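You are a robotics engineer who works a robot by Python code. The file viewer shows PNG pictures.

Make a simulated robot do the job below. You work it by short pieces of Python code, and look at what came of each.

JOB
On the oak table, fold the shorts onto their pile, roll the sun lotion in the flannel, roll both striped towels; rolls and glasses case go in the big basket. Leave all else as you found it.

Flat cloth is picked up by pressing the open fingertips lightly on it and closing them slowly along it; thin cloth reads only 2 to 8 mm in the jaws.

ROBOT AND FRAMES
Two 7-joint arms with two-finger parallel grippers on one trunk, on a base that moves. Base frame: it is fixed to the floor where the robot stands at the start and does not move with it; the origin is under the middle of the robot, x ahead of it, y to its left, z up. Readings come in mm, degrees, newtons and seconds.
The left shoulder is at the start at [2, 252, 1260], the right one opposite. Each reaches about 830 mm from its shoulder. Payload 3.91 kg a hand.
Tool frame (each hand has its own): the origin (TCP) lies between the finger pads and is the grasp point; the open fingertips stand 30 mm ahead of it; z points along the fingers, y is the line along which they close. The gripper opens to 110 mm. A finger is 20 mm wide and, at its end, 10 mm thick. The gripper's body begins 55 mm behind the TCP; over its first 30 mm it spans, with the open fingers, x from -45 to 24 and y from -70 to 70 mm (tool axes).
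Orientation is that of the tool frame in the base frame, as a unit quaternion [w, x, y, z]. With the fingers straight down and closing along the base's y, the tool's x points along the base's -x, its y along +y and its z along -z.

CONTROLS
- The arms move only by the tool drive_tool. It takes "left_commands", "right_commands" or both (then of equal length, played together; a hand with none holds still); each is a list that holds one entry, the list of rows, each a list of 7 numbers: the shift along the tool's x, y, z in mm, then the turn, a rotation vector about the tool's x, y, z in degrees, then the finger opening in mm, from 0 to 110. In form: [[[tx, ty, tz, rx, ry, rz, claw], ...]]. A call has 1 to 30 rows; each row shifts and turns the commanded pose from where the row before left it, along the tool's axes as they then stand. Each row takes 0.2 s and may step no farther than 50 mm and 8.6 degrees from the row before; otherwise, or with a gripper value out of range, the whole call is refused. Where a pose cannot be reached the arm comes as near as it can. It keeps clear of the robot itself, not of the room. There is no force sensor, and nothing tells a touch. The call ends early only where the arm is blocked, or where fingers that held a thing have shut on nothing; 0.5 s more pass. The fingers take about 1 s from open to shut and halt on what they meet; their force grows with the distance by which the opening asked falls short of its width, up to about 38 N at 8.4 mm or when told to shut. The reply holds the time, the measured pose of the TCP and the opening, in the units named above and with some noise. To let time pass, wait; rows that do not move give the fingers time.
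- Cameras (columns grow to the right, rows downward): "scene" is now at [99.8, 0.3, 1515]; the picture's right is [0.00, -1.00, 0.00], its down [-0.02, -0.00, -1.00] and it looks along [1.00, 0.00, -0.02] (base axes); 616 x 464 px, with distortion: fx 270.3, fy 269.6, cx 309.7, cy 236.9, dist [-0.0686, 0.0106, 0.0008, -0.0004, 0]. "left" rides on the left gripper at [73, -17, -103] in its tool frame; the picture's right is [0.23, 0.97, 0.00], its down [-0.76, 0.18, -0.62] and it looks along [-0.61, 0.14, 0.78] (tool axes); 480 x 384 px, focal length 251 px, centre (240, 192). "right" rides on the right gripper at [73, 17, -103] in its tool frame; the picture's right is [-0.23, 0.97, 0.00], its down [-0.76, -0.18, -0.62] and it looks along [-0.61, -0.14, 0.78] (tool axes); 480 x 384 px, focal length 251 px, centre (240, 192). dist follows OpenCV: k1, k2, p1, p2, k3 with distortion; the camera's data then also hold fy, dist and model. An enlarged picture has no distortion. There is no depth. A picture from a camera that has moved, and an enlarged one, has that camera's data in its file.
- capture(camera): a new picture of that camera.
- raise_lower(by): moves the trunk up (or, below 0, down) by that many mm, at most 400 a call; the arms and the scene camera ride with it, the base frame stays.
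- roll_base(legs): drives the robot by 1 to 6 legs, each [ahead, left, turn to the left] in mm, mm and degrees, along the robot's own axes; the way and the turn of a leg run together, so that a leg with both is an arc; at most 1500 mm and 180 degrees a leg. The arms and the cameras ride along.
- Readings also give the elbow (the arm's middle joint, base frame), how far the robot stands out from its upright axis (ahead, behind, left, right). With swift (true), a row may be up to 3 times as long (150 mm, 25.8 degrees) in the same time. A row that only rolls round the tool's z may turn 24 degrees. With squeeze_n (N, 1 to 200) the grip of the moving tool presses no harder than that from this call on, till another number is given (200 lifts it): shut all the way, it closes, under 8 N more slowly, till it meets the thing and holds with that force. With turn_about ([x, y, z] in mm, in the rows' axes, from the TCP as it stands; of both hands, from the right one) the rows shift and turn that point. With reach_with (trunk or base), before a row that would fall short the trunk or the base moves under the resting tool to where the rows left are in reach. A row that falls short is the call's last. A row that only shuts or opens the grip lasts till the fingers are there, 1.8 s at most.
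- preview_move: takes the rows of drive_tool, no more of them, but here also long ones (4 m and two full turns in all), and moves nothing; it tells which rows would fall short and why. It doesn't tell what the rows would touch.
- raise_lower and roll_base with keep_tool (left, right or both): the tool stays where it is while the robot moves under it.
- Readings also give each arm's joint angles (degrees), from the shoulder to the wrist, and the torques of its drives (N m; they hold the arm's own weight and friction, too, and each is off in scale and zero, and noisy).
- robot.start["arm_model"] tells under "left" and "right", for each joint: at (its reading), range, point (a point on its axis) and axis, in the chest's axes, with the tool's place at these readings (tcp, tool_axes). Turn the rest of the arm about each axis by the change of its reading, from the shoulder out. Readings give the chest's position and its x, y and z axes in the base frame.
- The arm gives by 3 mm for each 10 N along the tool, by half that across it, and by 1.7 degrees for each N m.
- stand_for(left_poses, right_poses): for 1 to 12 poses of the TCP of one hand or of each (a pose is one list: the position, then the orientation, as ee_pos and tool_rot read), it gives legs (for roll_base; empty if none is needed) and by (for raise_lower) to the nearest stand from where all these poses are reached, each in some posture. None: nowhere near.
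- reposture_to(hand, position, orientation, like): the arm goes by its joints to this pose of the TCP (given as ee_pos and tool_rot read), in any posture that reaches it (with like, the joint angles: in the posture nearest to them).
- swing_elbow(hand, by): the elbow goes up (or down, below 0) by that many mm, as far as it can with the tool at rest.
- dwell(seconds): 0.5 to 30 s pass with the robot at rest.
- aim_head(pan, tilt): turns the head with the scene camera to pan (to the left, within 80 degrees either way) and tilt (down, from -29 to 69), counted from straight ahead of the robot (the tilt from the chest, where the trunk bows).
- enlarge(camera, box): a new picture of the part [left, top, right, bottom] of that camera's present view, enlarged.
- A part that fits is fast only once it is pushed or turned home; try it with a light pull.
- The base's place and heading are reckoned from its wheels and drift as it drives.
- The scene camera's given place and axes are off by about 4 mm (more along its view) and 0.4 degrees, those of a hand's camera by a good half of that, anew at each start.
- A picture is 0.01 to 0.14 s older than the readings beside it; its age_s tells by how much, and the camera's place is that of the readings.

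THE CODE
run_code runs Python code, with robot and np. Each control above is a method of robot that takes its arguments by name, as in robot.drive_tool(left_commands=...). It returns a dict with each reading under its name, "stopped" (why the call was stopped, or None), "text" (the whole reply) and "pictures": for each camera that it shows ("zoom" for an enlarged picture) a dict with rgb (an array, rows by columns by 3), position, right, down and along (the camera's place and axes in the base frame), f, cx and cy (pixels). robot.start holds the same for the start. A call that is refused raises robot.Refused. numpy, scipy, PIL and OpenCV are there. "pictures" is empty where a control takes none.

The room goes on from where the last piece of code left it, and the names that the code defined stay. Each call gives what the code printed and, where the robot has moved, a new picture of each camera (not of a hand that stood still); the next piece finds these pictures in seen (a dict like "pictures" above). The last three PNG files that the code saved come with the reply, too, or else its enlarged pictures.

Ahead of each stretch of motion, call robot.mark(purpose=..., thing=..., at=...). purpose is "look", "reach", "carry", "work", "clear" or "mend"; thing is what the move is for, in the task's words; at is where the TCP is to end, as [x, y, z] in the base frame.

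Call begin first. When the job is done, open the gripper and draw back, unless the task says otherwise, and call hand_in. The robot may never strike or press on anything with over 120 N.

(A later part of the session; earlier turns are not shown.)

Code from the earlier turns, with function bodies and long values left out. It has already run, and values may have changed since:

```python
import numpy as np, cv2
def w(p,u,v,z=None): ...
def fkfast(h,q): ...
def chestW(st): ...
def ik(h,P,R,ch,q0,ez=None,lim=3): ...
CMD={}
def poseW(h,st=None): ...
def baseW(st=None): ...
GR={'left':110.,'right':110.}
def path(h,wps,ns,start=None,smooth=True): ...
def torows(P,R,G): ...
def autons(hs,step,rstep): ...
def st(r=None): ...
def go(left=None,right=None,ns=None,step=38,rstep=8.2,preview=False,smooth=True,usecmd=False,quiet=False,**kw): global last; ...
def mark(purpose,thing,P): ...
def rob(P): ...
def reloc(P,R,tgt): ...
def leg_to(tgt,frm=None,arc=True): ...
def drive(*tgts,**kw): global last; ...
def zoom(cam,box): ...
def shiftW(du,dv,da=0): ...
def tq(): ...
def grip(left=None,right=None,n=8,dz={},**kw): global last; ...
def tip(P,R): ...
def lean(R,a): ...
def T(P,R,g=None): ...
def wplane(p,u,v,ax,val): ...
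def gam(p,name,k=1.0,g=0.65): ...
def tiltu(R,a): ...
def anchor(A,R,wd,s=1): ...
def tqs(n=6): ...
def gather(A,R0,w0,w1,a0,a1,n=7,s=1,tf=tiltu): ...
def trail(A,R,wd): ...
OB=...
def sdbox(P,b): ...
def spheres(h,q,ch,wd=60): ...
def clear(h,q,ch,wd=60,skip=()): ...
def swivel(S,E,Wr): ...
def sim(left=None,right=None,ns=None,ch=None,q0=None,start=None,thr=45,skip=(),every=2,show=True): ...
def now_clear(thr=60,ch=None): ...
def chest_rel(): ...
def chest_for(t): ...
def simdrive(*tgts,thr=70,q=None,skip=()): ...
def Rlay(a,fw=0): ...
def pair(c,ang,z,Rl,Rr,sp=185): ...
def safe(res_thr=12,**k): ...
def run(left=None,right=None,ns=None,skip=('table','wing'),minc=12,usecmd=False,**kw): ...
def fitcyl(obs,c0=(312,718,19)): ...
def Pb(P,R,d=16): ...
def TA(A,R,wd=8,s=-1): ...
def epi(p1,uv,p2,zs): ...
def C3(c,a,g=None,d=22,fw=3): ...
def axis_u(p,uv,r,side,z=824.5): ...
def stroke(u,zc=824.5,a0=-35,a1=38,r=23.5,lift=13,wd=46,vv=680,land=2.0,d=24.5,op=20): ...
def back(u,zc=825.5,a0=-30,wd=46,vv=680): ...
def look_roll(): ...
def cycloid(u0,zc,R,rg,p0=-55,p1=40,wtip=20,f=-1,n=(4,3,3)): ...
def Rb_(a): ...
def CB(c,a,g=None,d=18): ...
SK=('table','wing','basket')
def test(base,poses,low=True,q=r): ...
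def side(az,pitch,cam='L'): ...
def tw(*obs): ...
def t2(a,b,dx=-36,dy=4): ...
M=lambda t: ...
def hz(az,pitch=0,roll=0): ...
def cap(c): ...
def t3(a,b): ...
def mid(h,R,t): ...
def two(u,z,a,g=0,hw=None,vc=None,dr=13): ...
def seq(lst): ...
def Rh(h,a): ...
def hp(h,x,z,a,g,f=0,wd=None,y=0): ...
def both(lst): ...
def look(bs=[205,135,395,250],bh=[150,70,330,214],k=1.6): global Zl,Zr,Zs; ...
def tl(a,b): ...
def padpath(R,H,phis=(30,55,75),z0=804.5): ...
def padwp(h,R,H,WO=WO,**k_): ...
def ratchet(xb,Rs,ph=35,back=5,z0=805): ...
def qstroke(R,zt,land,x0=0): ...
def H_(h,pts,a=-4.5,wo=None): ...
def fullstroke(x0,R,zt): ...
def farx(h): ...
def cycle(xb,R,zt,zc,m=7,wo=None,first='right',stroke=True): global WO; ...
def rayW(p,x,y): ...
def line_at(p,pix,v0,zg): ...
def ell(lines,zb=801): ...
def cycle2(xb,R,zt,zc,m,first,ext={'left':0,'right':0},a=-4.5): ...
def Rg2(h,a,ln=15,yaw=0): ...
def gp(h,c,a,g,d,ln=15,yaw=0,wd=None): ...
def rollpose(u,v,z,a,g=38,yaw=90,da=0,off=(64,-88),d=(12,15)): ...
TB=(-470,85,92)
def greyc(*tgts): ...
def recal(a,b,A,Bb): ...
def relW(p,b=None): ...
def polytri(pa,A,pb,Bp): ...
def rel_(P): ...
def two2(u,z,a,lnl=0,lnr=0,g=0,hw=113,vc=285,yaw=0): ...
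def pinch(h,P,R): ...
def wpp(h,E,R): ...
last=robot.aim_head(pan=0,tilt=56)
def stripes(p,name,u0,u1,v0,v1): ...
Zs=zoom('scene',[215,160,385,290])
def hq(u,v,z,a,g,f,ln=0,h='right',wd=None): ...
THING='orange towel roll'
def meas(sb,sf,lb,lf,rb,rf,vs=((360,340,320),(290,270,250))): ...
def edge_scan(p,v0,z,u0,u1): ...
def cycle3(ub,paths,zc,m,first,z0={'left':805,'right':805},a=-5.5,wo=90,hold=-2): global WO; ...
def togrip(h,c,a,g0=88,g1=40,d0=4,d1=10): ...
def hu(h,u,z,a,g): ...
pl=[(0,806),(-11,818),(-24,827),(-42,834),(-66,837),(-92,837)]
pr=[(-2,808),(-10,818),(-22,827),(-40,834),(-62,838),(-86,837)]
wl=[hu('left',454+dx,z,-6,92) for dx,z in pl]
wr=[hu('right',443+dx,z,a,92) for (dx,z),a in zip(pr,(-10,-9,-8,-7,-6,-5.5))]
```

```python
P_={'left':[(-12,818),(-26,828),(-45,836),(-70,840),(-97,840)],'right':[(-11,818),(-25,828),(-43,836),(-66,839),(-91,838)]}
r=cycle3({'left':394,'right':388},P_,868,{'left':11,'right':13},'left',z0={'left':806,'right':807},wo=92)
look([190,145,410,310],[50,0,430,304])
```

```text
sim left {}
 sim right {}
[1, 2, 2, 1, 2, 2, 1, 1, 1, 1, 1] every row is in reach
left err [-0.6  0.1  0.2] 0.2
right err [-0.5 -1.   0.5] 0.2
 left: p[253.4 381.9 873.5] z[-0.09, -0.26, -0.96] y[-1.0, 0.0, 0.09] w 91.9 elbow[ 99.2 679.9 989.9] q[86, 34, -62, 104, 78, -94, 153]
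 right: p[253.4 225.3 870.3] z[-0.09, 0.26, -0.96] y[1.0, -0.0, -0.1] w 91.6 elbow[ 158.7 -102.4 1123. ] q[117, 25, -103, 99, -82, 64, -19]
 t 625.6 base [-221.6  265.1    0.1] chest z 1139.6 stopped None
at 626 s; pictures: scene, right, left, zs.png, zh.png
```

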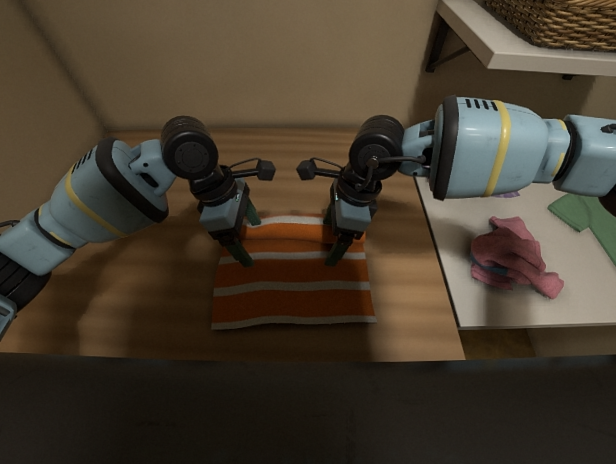

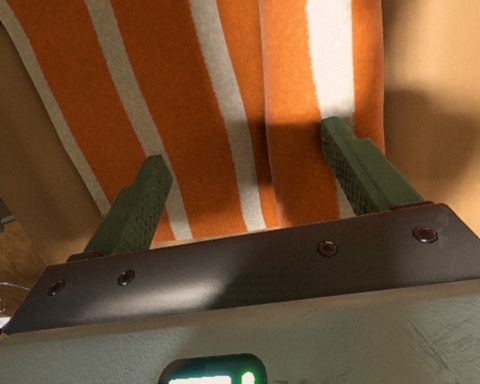

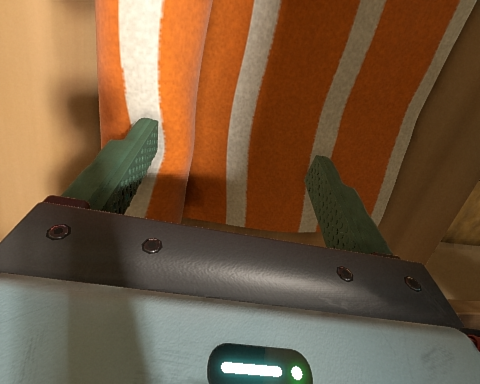

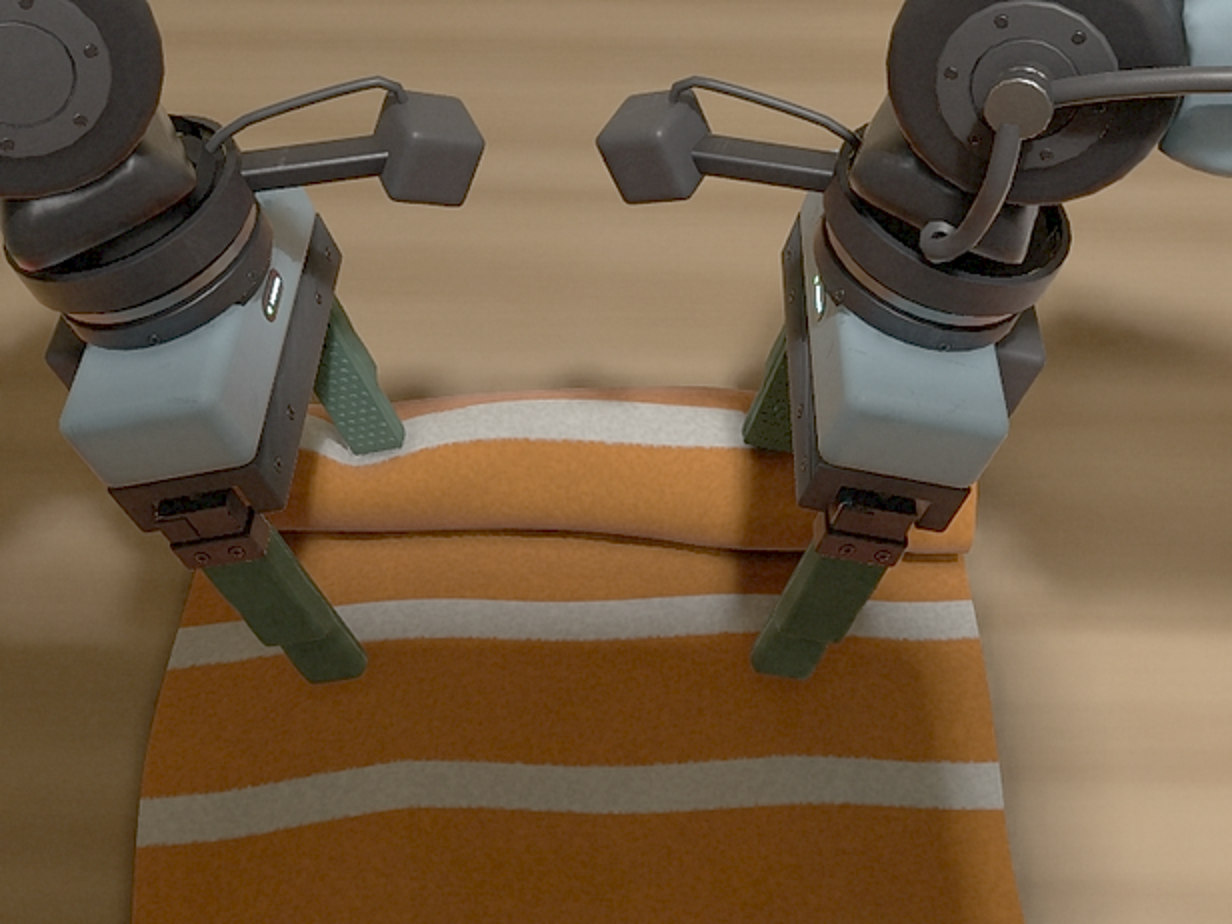

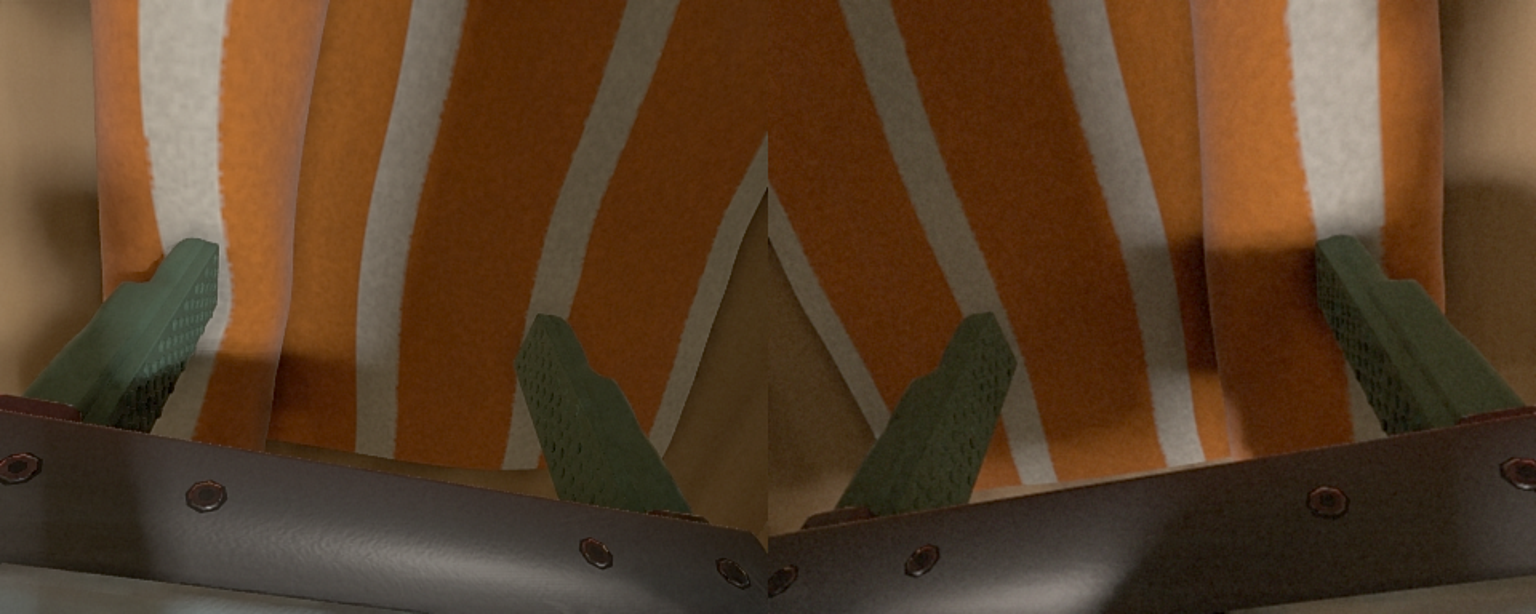

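```python
meas([(320,404),(420,398),(560,388),(740,390)],[(290,532),(400,531),(520,530),(650,540),(790,552),(950,555)],
 [(93,10),(98,150),(104,290)],[(326,10),(298,200),(283,350),(267,445)],
 [(1440,10),(1442,150),(1444,300)],[(1192,10),(1202,200),(1214,350),(1232,455)],vs=((390,370,350,320),(280,260,240,220)))
```

```text
390 [305.2  26.8  23.4] [-0.3 -0.8  0.2  0.6]
370 [306.   26.9  23.8] [-0.1 -0.4  0.1  0.3]
350 [306.6  27.   24.4] [ 0.   0.1 -0.  -0.1]
320 [306.8  27.3  26.1] [ 0.1  0.4 -0.1 -0.3]
280 [302.6  29.   29. ] [-0.2 -0.4  0.1  0.3]
260 [301.7  30.3  28.9] [-0.2 -0.6  0.1  0.4]
240 [300.9  31.5  28.5] [-0.2 -0.5  0.1  0.4]
220 [300.1  32.7  28.3] [-0.2 -0.4  0.1  0.3]
at 626 s; pictures: none, as the robot has not moved
```

```python
mark('work',THING,(poseW('left')[0]+poseW('right')[0])/2)
drive((-340,264,0),keep_tool='both')
for h in('left','right'): CMD[h]=poseW(h);print(h,farx(h))
P_={'left':[(-12,819),(-27,830),(-47,838),(-73,843),(-101,843)],'right':[(-12,819),(-27,830),(-47,839),(-73,844),(-100,843)]}
r=cycle3({'left':333,'right':333},P_,871,{'left':11,'right':13},'left',z0={'left':806,'right':807},wo=92)
look([200,135,400,285],[50,0,430,304])
```

```text
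legs [[-118.4, -1.0, -0.1]] took 2.9
 left: p[254.1 382.8 873.9] z[-0.09, -0.26, -0.96] y[-1.0, 0.0, 0.1] w 91.9 elbow[  25.9  612.7 1016.1] q[94, 21, -61, 71, 77, -94, 134]
 right: p[254.3 226.5 870.2] z[-0.1, 0.26, -0.96] y[0.99, -0.0, -0.1] w 91.6 elbow[  56.9  -36.5 1104. ] q[114, 14, -98, 64, -75, 73, -42]
 t 628.5 base [-336.1  264.4    0.2] chest z 1139.7 stopped None
left (np.float64(-149.0837158438929), np.float64(840.6598827438889))
right (np.float64(-148.4759229956581), np.float64(838.2235146423433))
 sim left {}
 sim right {}
[1, 2, 2, 1, 2, 2, 1, 1, 1, 1, 1] every row is in reach
left err [-0.3  0.1 -0.3] 0.2
right err [ 0.9 -0.6 -0.6] 0.3
 left: p[188.7 381.9 876. ] z[-0.09, -0.26, -0.96] y[-1.0, 0.0, 0.09] w 91.9 elbow[  0.2 651.8 994.1] q[88, 28, -59, 91, 77, -96, 145]
 right: p[190.9 225.6 874.2] z[-0.09, 0.26, -0.96] y[1.0, -0.0, -0.09] w 91.6 elbow[  47.7  -80.9 1116.1] q[116, 21, -100, 85, -79, 68, -29]
 t 631.9 base [-335.9  264.4    0.2] chest z 1139.9 stopped None
at 632 s; pictures: scene, right, left, zs.png, zh.png
```

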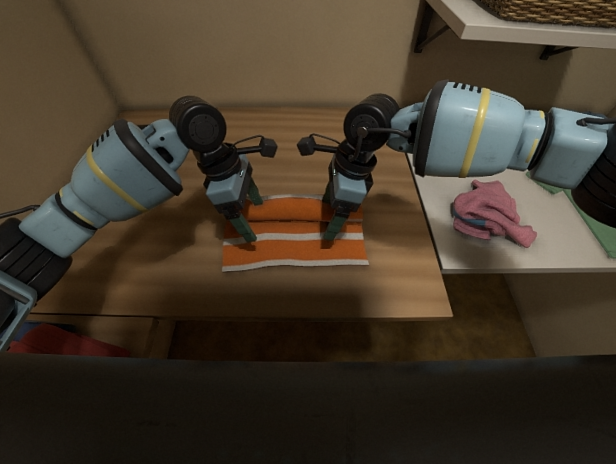

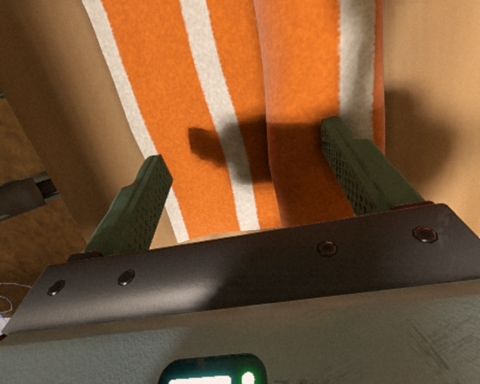

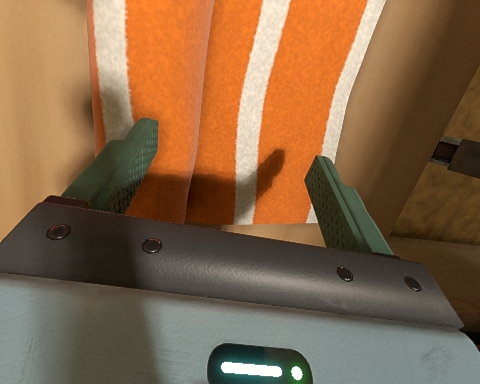

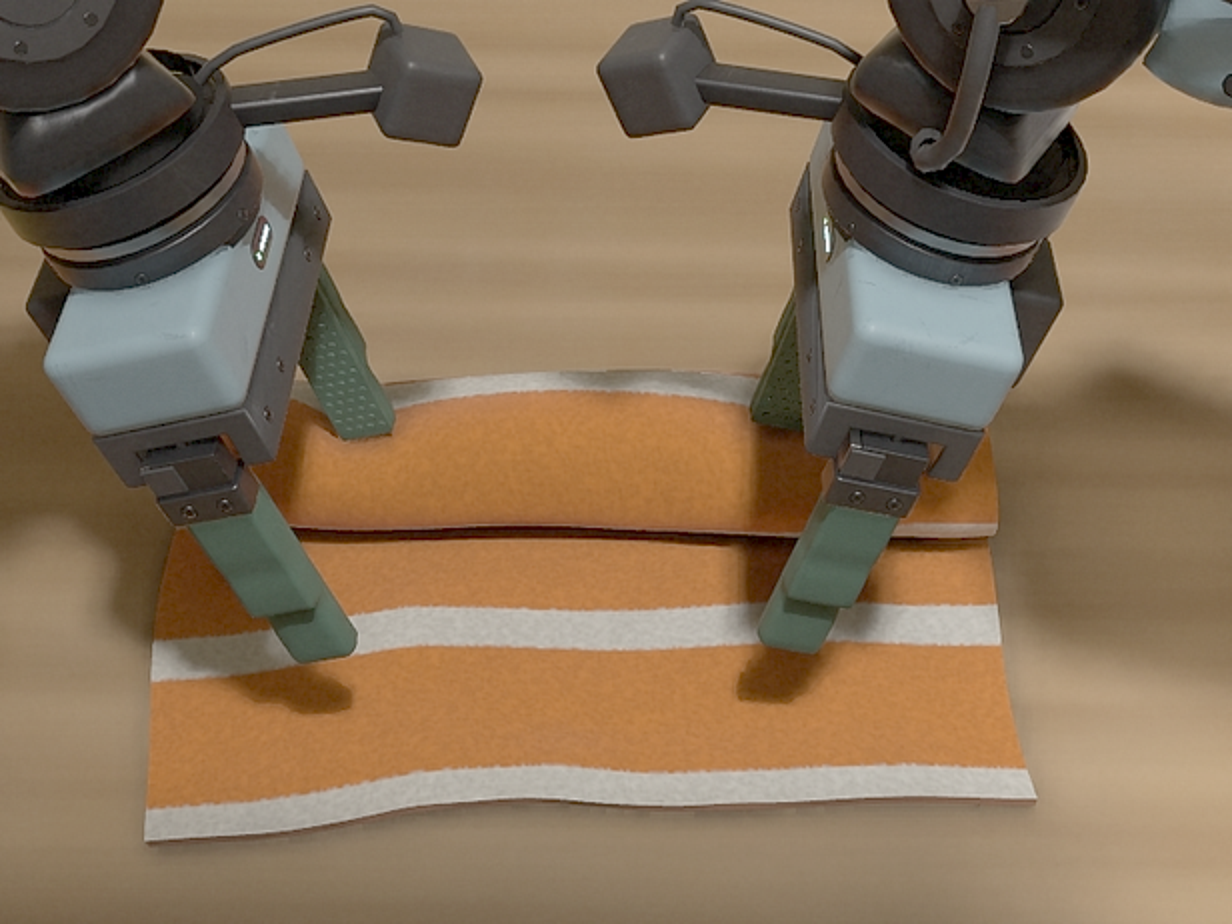

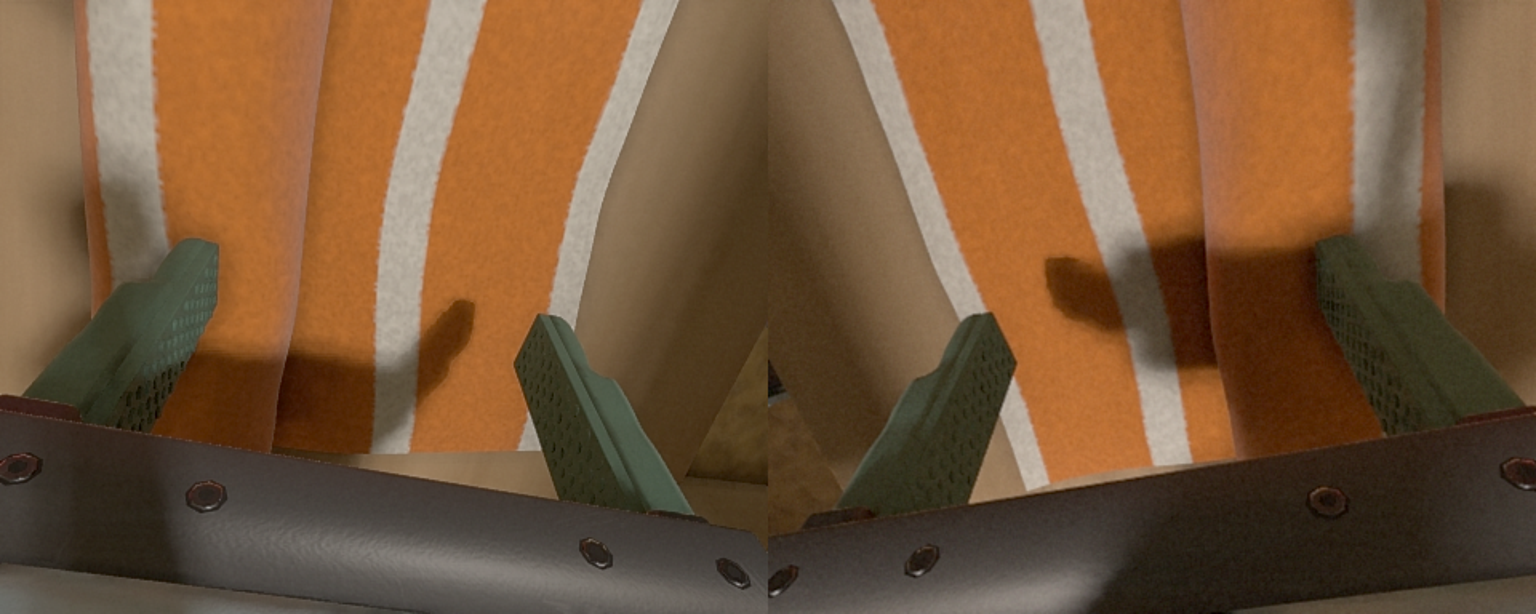

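```python
meas([(300,382),(420,380),(560,371),(740,376)],[(300,528),(400,529),(520,526),(650,531),(790,535),(980,536)],
 [(77,10),(83,150),(93,310)],[(331,10),(308,200),(289,350),(274,450)],
 [(1439,10),(1444,150),(1444,300)],[(1184,10),(1203,200),(1216,350),(1235,455)],vs=((390,370,350,320),(280,260,240,220)))
for p in [(145,841),(330,823),(520,799),(780,803),(1036,799),(997,530),(175,535)]:
    print(p,w(Zs,p[0]/2,p[1]/2,805).round())
print(SK)
```

```text
390 [241.7  29.5  25.4] [-0.4 -1.2  0.2  0.9]
370 [242.5  30.   24.7] [-0.3 -0.9  0.2  0.6]
350 [243.3  30.3  24.8] [-0.3 -0.8  0.1  0.5]
320 [244.   30.1  26. ] [-0.1 -0.4  0.1  0.3]
280 [240.4  30.2  28.5] [-0.3 -1.1  0.1  0.7]
260 [240.2  31.2  27.7] [-0.5 -1.4  0.2  1. ]
240 [239.6  32.   27.4] [-0.7 -1.9  0.4  1.4]
220 [238.8  32.6  27.8] [-0.9 -2.3  0.5  1.6]
(145, 841) [ 94. 439. 805.]
(330, 823) [101. 379. 805.]
(520, 799) [110. 316. 805.]
(780, 803) [108. 229. 805.]
(1036, 799) [110. 143. 805.]
(997, 530) [223. 143. 805.]
(175, 535) [221. 451. 805.]
('table', 'wing', 'basket')
at 632 s; pictures: none, as the robot has not moved
```

```python
P_={'left':[(-13,820),(-29,832),(-50,841),(-78,845),(-110,845)],'right':[(-13,820),(-29,832),(-50,841),(-77,846),(-107,845)]}
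r=cycle3({'left':272,'right':272},P_,875,{'left':11,'right':13},'left',z0={'left':806,'right':807},wo=92)
look([200,160,400,310],[50,0,430,304])
```

```text
sim left {'pile': (31, 'elbow', 15)}
 sim right {}
[1, 2, 2, 1, 2, 2, 1, 1, 1, 1, 1] every row is in reach
left err [0.2 0.6 0.4] 0.3
right err [-0.1 -0.3  0.5] 0.2
 left: p[119.2 382.4 878.7] z[-0.09, -0.26, -0.96] y[-1.0, 0.0, 0.09] w 91.9 elbow[-25.  682.8 982.2] q[83, 34, -59, 108, 78, -96, 156]
 right: p[121.9 226.  877.3] z[-0.09, 0.26, -0.96] y[1.0, -0.0, -0.09] w 91.6 elbow[  39.  -108.1 1123. ] q[117, 26, -102, 102, -84, 65, -16]
 t 635.8 base [-335.9  264.3    0.1] chest z 1140.0 stopped None
at 636 s; pictures: scene, right, left, zs.png, zh.png
```

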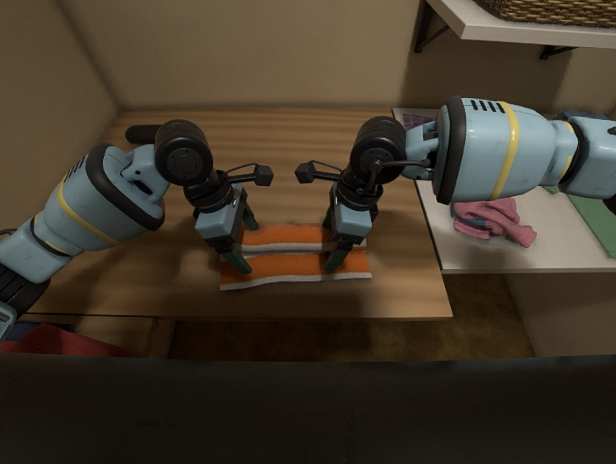

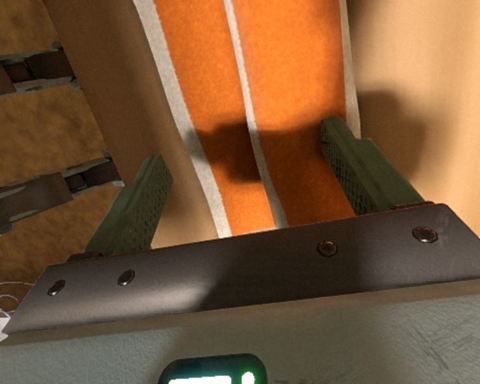

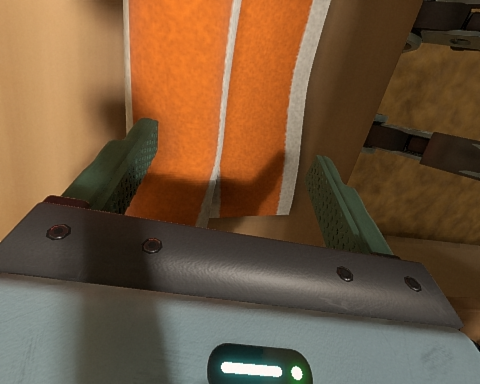

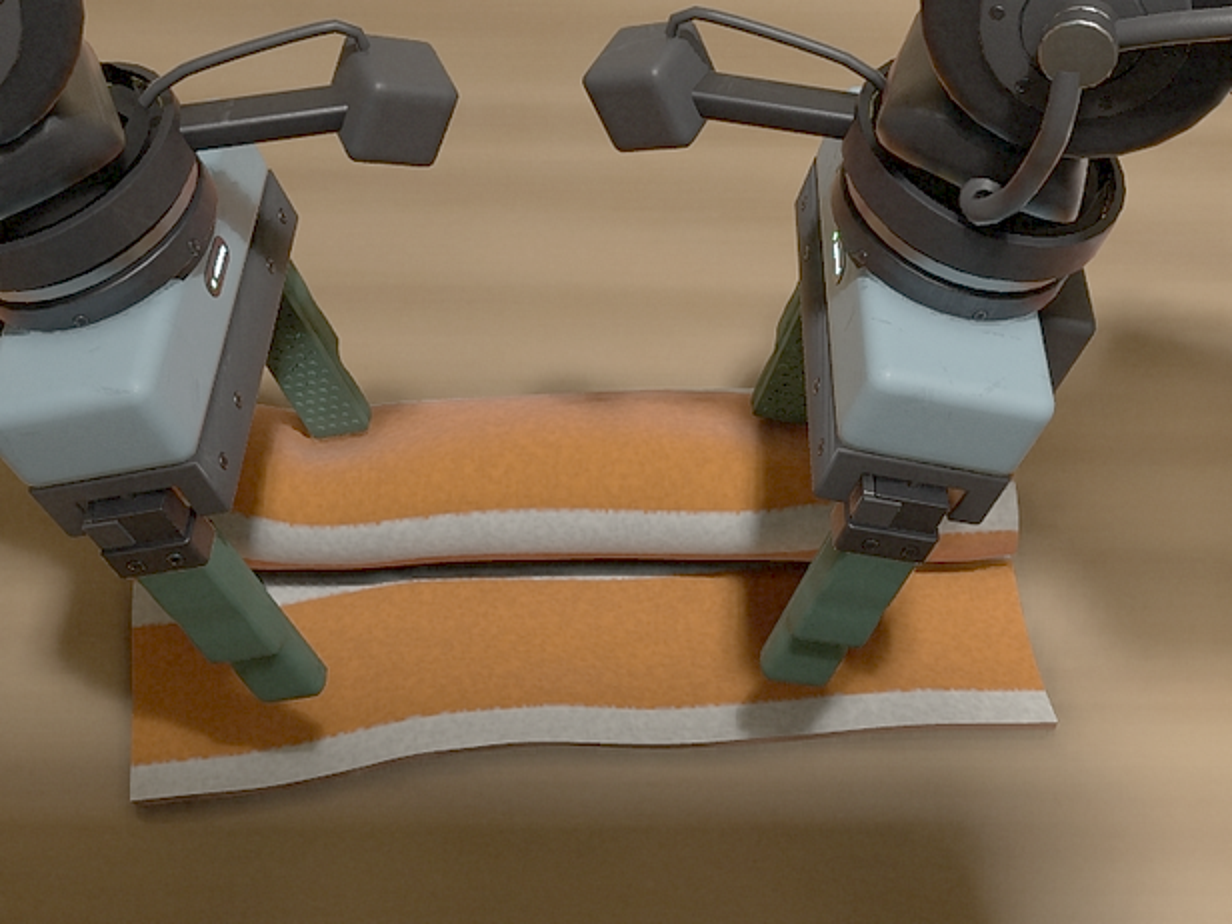

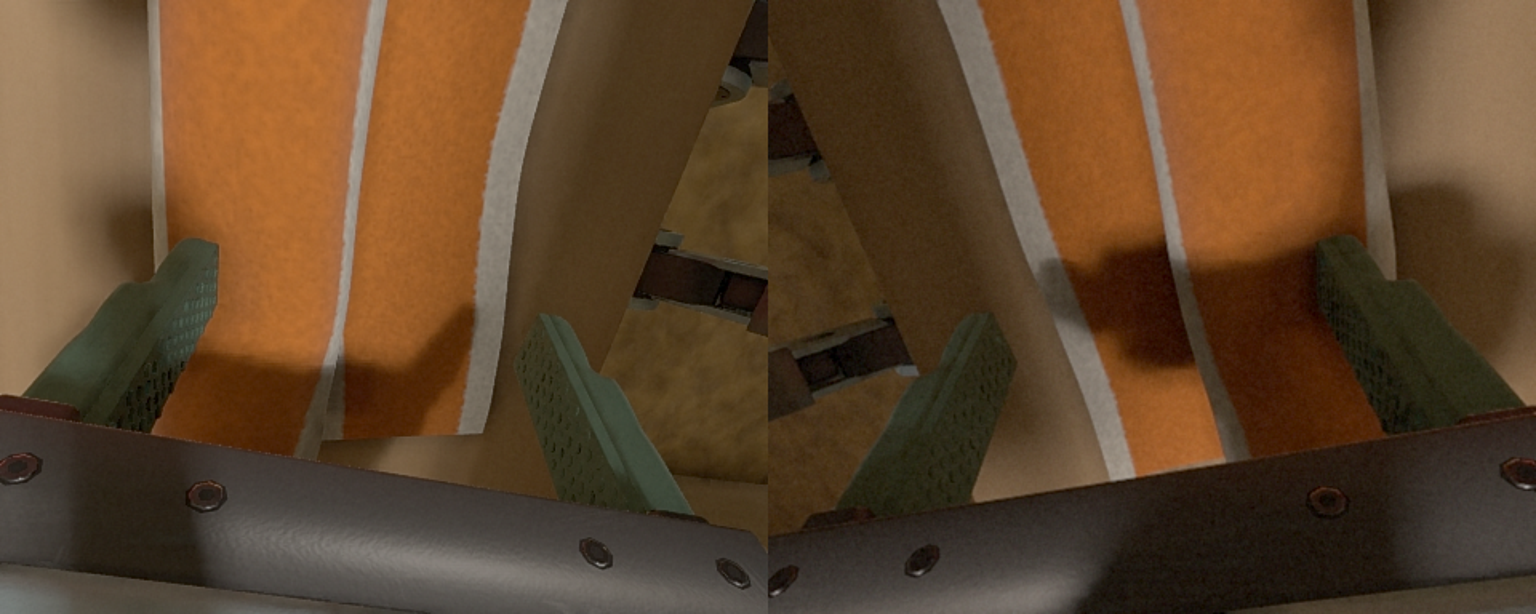

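```python
meas([(270,405),(400,404),(560,393),(740,389)],[(270,570),(400,564),(520,558),(650,560),(790,561),(1000,560)],
 [(148,10),(151,150),(155,265)],[(385,10),(361,200),(345,330),(320,450)],
 [(1367,10),(1383,150),(1395,270)],[(1122,10),(1160,200),(1190,350),(1222,455)],vs=((390,370,350,320),(280,260,240,220)))
for p in [(131,800),(330,773),(520,743),(780,738),(1056,721),(1015,560),(133,585)]:
    print(p,w(Zs,p[0]/2,p[1]/2,805).round())
```

```text
390 [154.6  28.4  30.5] [-0.9 -2.1  0.6  1.6]
370 [155.8  28.3  29.8] [-1.  -2.1  0.6  1.6]
350 [157.2  28.5  29.3] [-0.9 -2.1  0.6  1.6]
320 [158.9  28.4  29.7] [-0.8 -1.8  0.5  1.4]
280 [157.6  28.7  32.4] [-0.9 -2.1  0.5  1.6]
260 [158.2  29.4  31.8] [-1.  -2.1  0.6  1.6]
240 [158.6  30.1  31.5] [-1.  -2.1  0.6  1.6]
220 [159.   30.6  30.9] [-1.1 -2.2  0.7  1.7]
(131, 800) [ 54. 436. 805.]
(330, 773) [ 63. 374. 805.]
(520, 743) [ 74. 314. 805.]
(780, 738) [ 75. 230. 805.]
(1056, 721) [ 81. 140. 805.]
(1015, 560) [142. 146. 805.]
(133, 585) [132. 450. 805.]
at 636 s; pictures: none, as the robot has not moved
```

```python
mark('work',THING,(poseW('left')[0]+poseW('right')[0])/2)
drive((-420,261,0),keep_tool='both')
for h in('left','right'): CMD[h]=poseW(h);print(h,farx(h))
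P_={'left':[(-12,828),(-24,836),(-38,843),(-60,850),(-88,851)],'right':[(-12,828),(-24,836),(-38,843),(-60,850),(-87,851)]}
r=cycle3({'left':184,'right':189},P_,880,{'left':11,'right':13},'left',z0={'left':817,'right':817},wo=92)
look([200,150,400,300],[50,0,430,304])
```

```text
legs [[-84.1, -3.2, -0.1]] took 2.6
 left: p[119.5 382.  878.4] z[-0.09, -0.26, -0.96] y[-1.0, 0.0, 0.09] w 91.9 elbow[-78.5 643.5 999. ] q[90, 28, -60, 87, 78, -96, 143]
 right: p[122.9 227.2 876.5] z[-0.09, 0.26, -0.96] y[1.0, -0.0, -0.1] w 91.6 elbow[ -32.6  -71.  1114.1] q[116, 19, -100, 80, -77, 70, -32]
 t 638.4 base [-421.7  260.2   -0.2] chest z 1139.1 stopped None
left (np.float64(-283.61375489292936), np.float64(845.2073329582374))
right (np.float64(-279.71841071751015), np.float64(844.7646544024468))
 sim left {'pile': (37, 'elbow', 15)}
 sim right {}
[1, 2, 2, 1, 2, 2, 1, 1, 1, 1, 1] every row is in reach
left err [-0.5  0.3 -0.1] 0.3
right err [-0.3 -0.3  0.9] 0.3
 left: p[ 52.5 382.1 884.2] z[-0.09, -0.26, -0.96] y[-1.0, 0.0, 0.09] w 91.9 elbow[-102.9  674.8  984.9] q[85, 33, -58, 105, 78, -97, 153]
 right: p[ 58.7 225.9 883.7] z[-0.09, 0.26, -0.96] y[1.0, -0.0, -0.09] w 91.6 elbow[ -41.5 -102.4 1124.1] q[118, 24, -101, 97, -81, 67, -19]
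 t 641.9 base [-421.8  260.2   -0.2] chest z 1138.8 stopped None
at 642 s; pictures: scene, right, left, zs.png, zh.png
```

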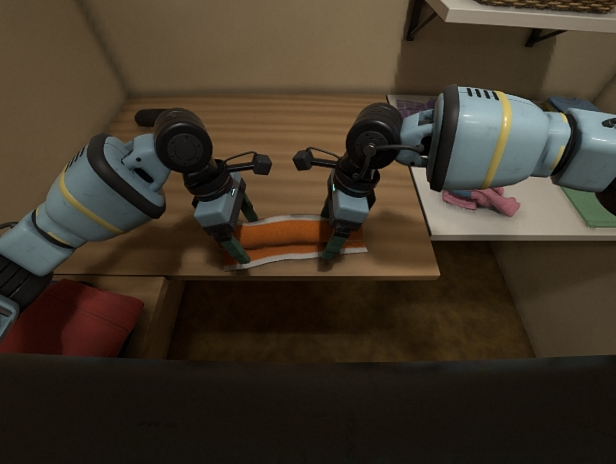

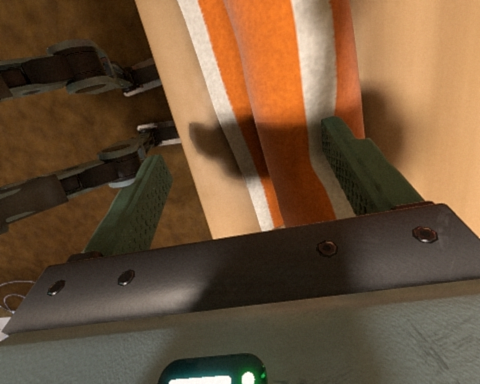

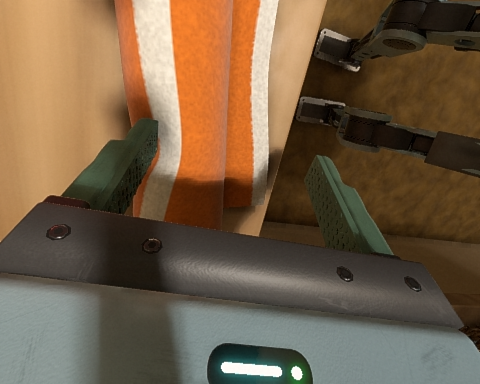

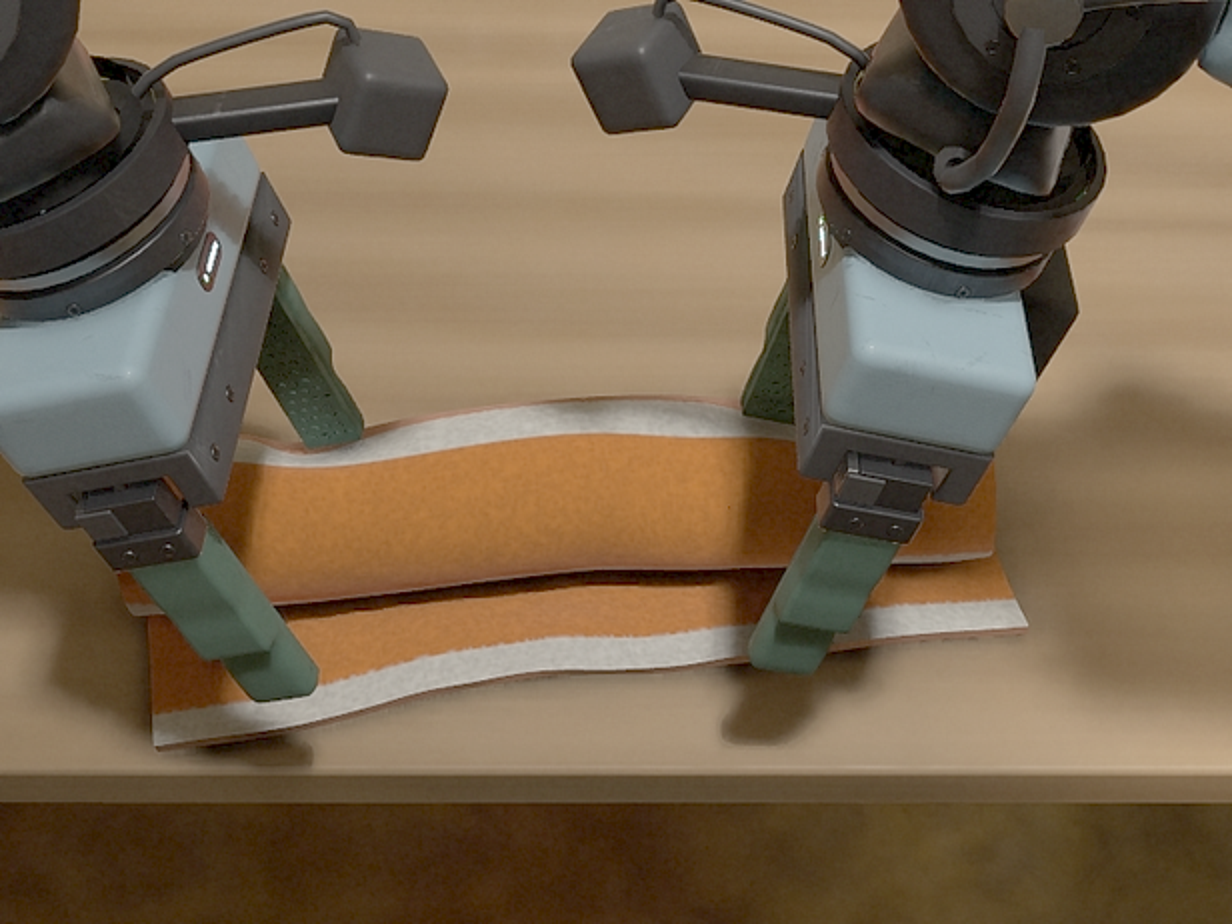

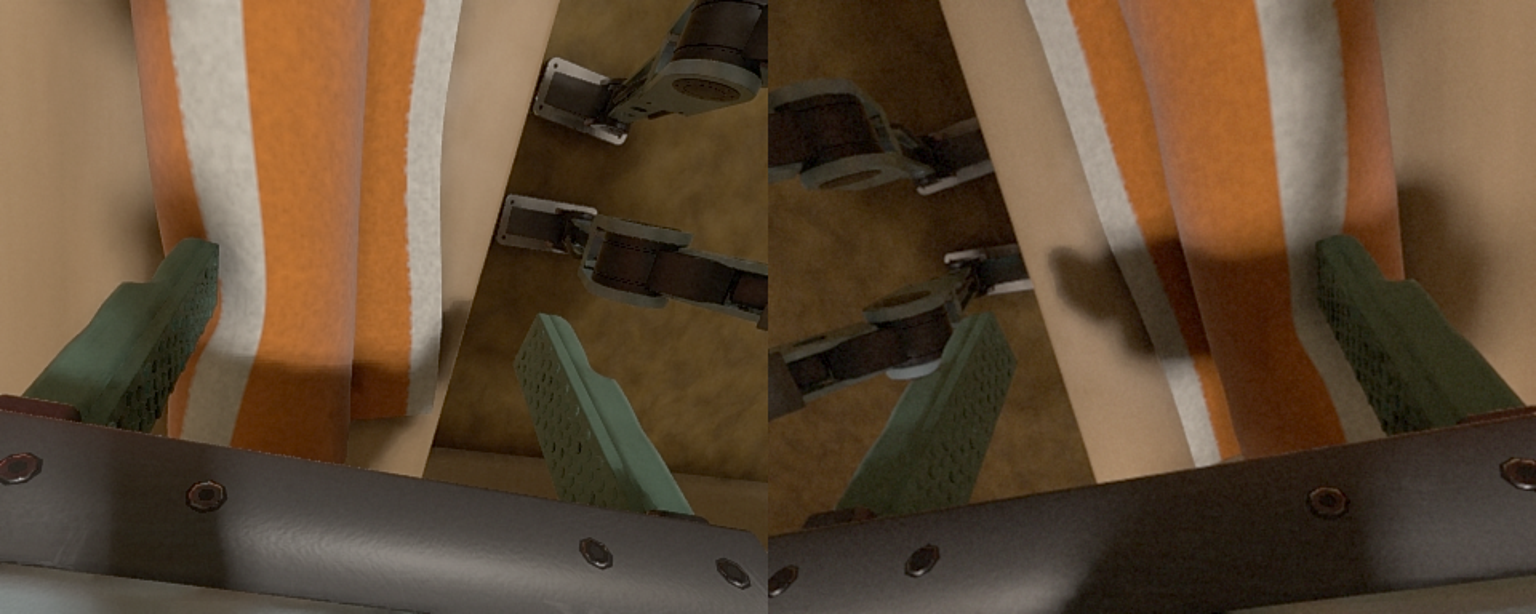

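```python
meas([(245,440),(400,423),(500,406),(620,396),(740,405)],[(280,606),(400,593),(520,576),(650,568),(790,567),(980,557)],
 [(133,10),(148,150),(163,255)],[(370,10),(360,200),(353,330),(347,455)],
 [(1375,10),(1392,150),(1403,275)],[(1122,10),(1168,200),(1207,350),(1240,455)],vs=((390,370,350,320),(280,260,240,220)))
for p in [(155,746),(330,717),(520,675),(740,660),(1028,627),(992,556),(130,614),(200,772),(1000,772)]:
    print(p,w(Zs,p[0]/2,p[1]/2,803).round())
for p in [(992,556),(130,614)]: print(p,w(Zs,p[0]/2,p[1]/2,815).round())
```

```text
390 [85.1 31.  27.5] [-0.4 -0.8  0.3  0.6]
370 [87.2 30.4 28.2] [-0.3 -0.5  0.2  0.4]
350 [90.3 30.8 28.2] [-0.3 -0.5  0.2  0.4]
320 [94.3 30.4 30. ] [-0.3 -0.6  0.1  0.5]
280 [95.9 30.4 32.3] [-0.7 -1.7  0.4  1.3]
260 [97.3 31.  29.8] [-1.  -2.3  0.6  1.7]
240 [98.5 31.4 27.2] [-1.2 -2.4  0.7  1.8]
220 [99.5 31.7 25.9] [-1.1 -2.2  0.7  1.7]
(155, 746) [ 11. 432. 803.]
(330, 717) [ 22. 376. 803.]
(520, 675) [ 38. 313. 803.]
(740, 660) [ 44. 238. 803.]
(1028, 627) [ 57. 138. 803.]
(992, 556) [ 86. 148. 803.]
(130, 614) [ 63. 450. 803.]
(200, 772) [  2. 416. 803.]
(1000, 772) [  2. 154. 803.]
(992, 556) [ 78. 150. 815.]
(130, 614) [ 55. 445. 815.]
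at 642 s; pictures: none, as the robot has not moved
```

```python
print({n:np.round(v).tolist() if not isinstance(v,dict) else v for n,v in OB.items()})
ch=chestW(last)
for h,c,ln,d in(('left',(87,372,831),8,13),('right',(99.5,221,829),18,14)):
    for a in(-15,-25,-32):
        P,R,g=gp(h,c,a,98,d,ln,4.8)
        q,e,E,Wr=ik(h,P,R,ch,np.array(last[h+'_joint angles']),lim=1)
        sg=1 if h=='left' else -1
        print(h,a,np.round(q),np.round(e,1),'far',(P+R@np.array([0,-sg*49,30])).round(),{n:(round(v[0]),v[1]) for n,v in clear(h,q,ch,98,('table','wing')).items() if v[0]<60})
```

```text
{'table': [0, 700, 0, 915, 770, 801], 'wtable': [90, 700, -900, 0, 770, 801], 'witems': [140, 660, -700, -15, 800, 862], 'wing': [-750, 0, 557, 915, 770, 801], 'wallL': [-3000, 800, 908, 1200, 0, 2500], 'wallB': [700, 900, -1500, 1200, 0, 2500], 'wshelf': [428, 700, -450, -3, 1099, 1126], 'wbask': [440, 700, -400, -70, 1120, 1230], 'shelf': [-745, -260, 695, 915, 1154, 1180], 'basket': [-737, -320, 568, 910, 800, 914], 'counter': [-1700, -765, 575, 915, 700, 905], 'teapot': [-1040, -805, 640, 830, 900, 1050], 'cab': [-1900, -750, 600, 915, 1305, 2100], 'bracket': [-300, -260, 780, 915, 1040, 1150], 'pile': [-300, -20, 575, 905, 800, 875], 'case': [495, 585, 655, 835, 800, 845], 'flask': [-900, -760, 800, 915, 900, 1200], 'bracket2': [-720, -680, 780, 915, 1040, 1150], 'rimF': [-737, -320, 568, 592, 800, 914], 'rimR': [-345, -320, 568, 910, 800, 914], 'rimL': [-737, -712, 568, 910, 800, 914], 'rimB': [-737, -320, 888, 910, 800, 914], 'grey': [-1900, -560, -900, -265, 600, 830]}
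left -15 [  88.   24.  -62.   84.   79. -102.  150.] 0.0 far [131. 374. 806.] {'pile': (36, 'elbow')}
left -25 [  89.   20.  -61.   73.   84. -107.  146.] 0.0 far [126. 373. 799.] {'pile': (38, 'elbow')}
left -32 [  90.   17.  -61.   65.   87. -111.  143.] 0.0 far [122. 373. 794.] {'pile': (40, 'elbow')}
right -15 [109.  19. -97.  74. -71.  75. -42.] 0.0 far [143. 229. 803.] {}
right -25 [107.  14. -95.  62. -65.  85. -46.] 0.0 far [138. 229. 796.] {}
right -32 [105.  10. -93.  52. -63.  92. -49.] 0.0 far [134. 228. 792.] {}
at 642 s; pictures: none, as the robot has not moved
```

```python
print(TB)
def tryplace(TB,seq,q0,ez=1090):
    ch=chest_for(TB);q=dict(q0)
    for u,v,z,a,yaw,g in seq:
        ps=rollpose(u,v,z,a,g,yaw=yaw,off=(76,-76),d=(13,13))
        for h,(P,R,g_) in zip(('left','right'),ps):
            q[h],e,E,Wr=ik(h,P,R,ch,q[h],ez=ez if h=='left' else None,lim=1)
            print((v,z,a),h,np.round(q[h]).astype(int).tolist(),round(e,1),{n:(round(x[0]),x[1]) for n,x in clear(h,q[h],ch,g,SK).items() if x[0]<40})
q0={'left':np.array([89,20,-61,73,84,-107,146.]),'right':np.array([107,14,-95,62,-65,85,-46.])}
tryplace((-470,85,92),[(-530,610,1020,15,92,38),(-531,640,965,12,95,38),(-532,665,905,10,97,38),(-533,684,839,10,97,38),(-533,680,850,10,97,72),(-533,668,930,12,97,72)],q0)
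```

```text
(-470, 85, 92)
(610, 1020, 15) left [107, 31, -61, 106, 76, -102, 157] 0.0 {}
(610, 1020, 15) right [125, 29, -86, 103, -91, 75, -16] 0.0 {}
(640, 965, 12) left [108, 32, -71, 100, 76, -93, 157] 0.0 {}
(640, 965, 12) right [119, 26, -88, 94, -91, 72, -27] 0.0 {'shelf': (26, 'wrist')}
(665, 905, 10) left [109, 31, -82, 93, 77, -82, 156] 0.0 {'shelf': (33, 'wrist')}
(665, 905, 10) right [114, 23, -90, 84, -91, 68, -36] 0.0 {'shelf': (14, 'wrist')}
(684, 839, 10) left [110, 28, -95, 85, 79, -70, 153] 0.0 {'rimF': (13, 'body')}
(684, 839, 10) right [108, 20, -92, 75, -93, 63, -42] 0.0 {'rimF': (37, 'body'), 'rimR': (29, 'body')}
(680, 850, 10) left [110, 29, -93, 87, 79, -72, 154] 0.0 {'rimF': (9, 'body')}
(680, 850, 10) right [109, 21, -91, 77, -93, 64, -41] 0.0 {'rimF': (34, 'body'), 'rimR': (34, 'body')}
(668, 930, 12) left [109, 31, -78, 94, 75, -86, 156] 0.0 {'shelf': (27, 'wrist')}
(668, 930, 12) right [116, 24, -89, 85, -91, 69, -35] 0.0 {'shelf': (2, 'wrist')}
at 642 s; pictures: none, as the robot has not moved
```

```python
def togrip2(h,c,a,ln,yaw,g0=92,g1=38,d0=1,d1=13):
    P0,R0=CMD[h];P1,R1,_=gp(h,c,a,g0,d0,ln,yaw);P2,_,_=gp(h,c,a,g1,d1,ln,yaw)
    return [(P0+[8,0,24],mid(h,R1,.35),GR[h]),(P1+[3,0,58],R1,g0),(P1,R1,g0),(P2,R1,g1),(P2,R1,g1)]
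cl=np.array([87,372,831.]);wl=togrip2('left',cl,-27,8,4.8)
for P,R,g in wl: print('far',(P+R@np.array([0,-g/2,30])).round(),'near',(P+R@np.array([0,g/2,30])).round())
mark('reach',THING,wl[-1][0])
r=run(left=wl,ns=[2,2,2,4,1],usecmd=True)
look([200,150,400,300],[50,0,430,304])
```

```text
far [ 99. 376. 869.] near [ 10. 374. 890.]
far [130. 375. 867.] near [ 49. 368. 909.]
far [127. 375. 809.] near [ 46. 368. 851.]
far [ 98. 371. 811.] near [ 64. 368. 828.]
far [ 98. 371. 811.] near [ 64. 368. 828.]
 sim left {'pile': (42, 'elbow', 11)}
[2, 2, 2, 4, 1] every row is in reach
left err [-0.3 -0.1  0.4] 0.2
 left: p[ 94.1 374.9 846.4] z[-0.44, -0.18, -0.88] y[-0.89, -0.07, 0.46] w 38.3 elbow[ -54.   611.7 1029.9] q[98, 22, -77, 71, 98, -99, 145]
 right: p[ 58.7 226.5 883.1] z[-0.09, 0.26, -0.96] y[1.0, -0.0, -0.1] w 91.6 elbow[ -41.5 -101.6 1123.8] q[117, 24, -101, 97, -81, 67, -19]
 t 644.7 base [-421.8  260.2   -0.2] chest z 1139.6 stopped None
at 645 s; pictures: scene, left, zs.png, zh.png
```

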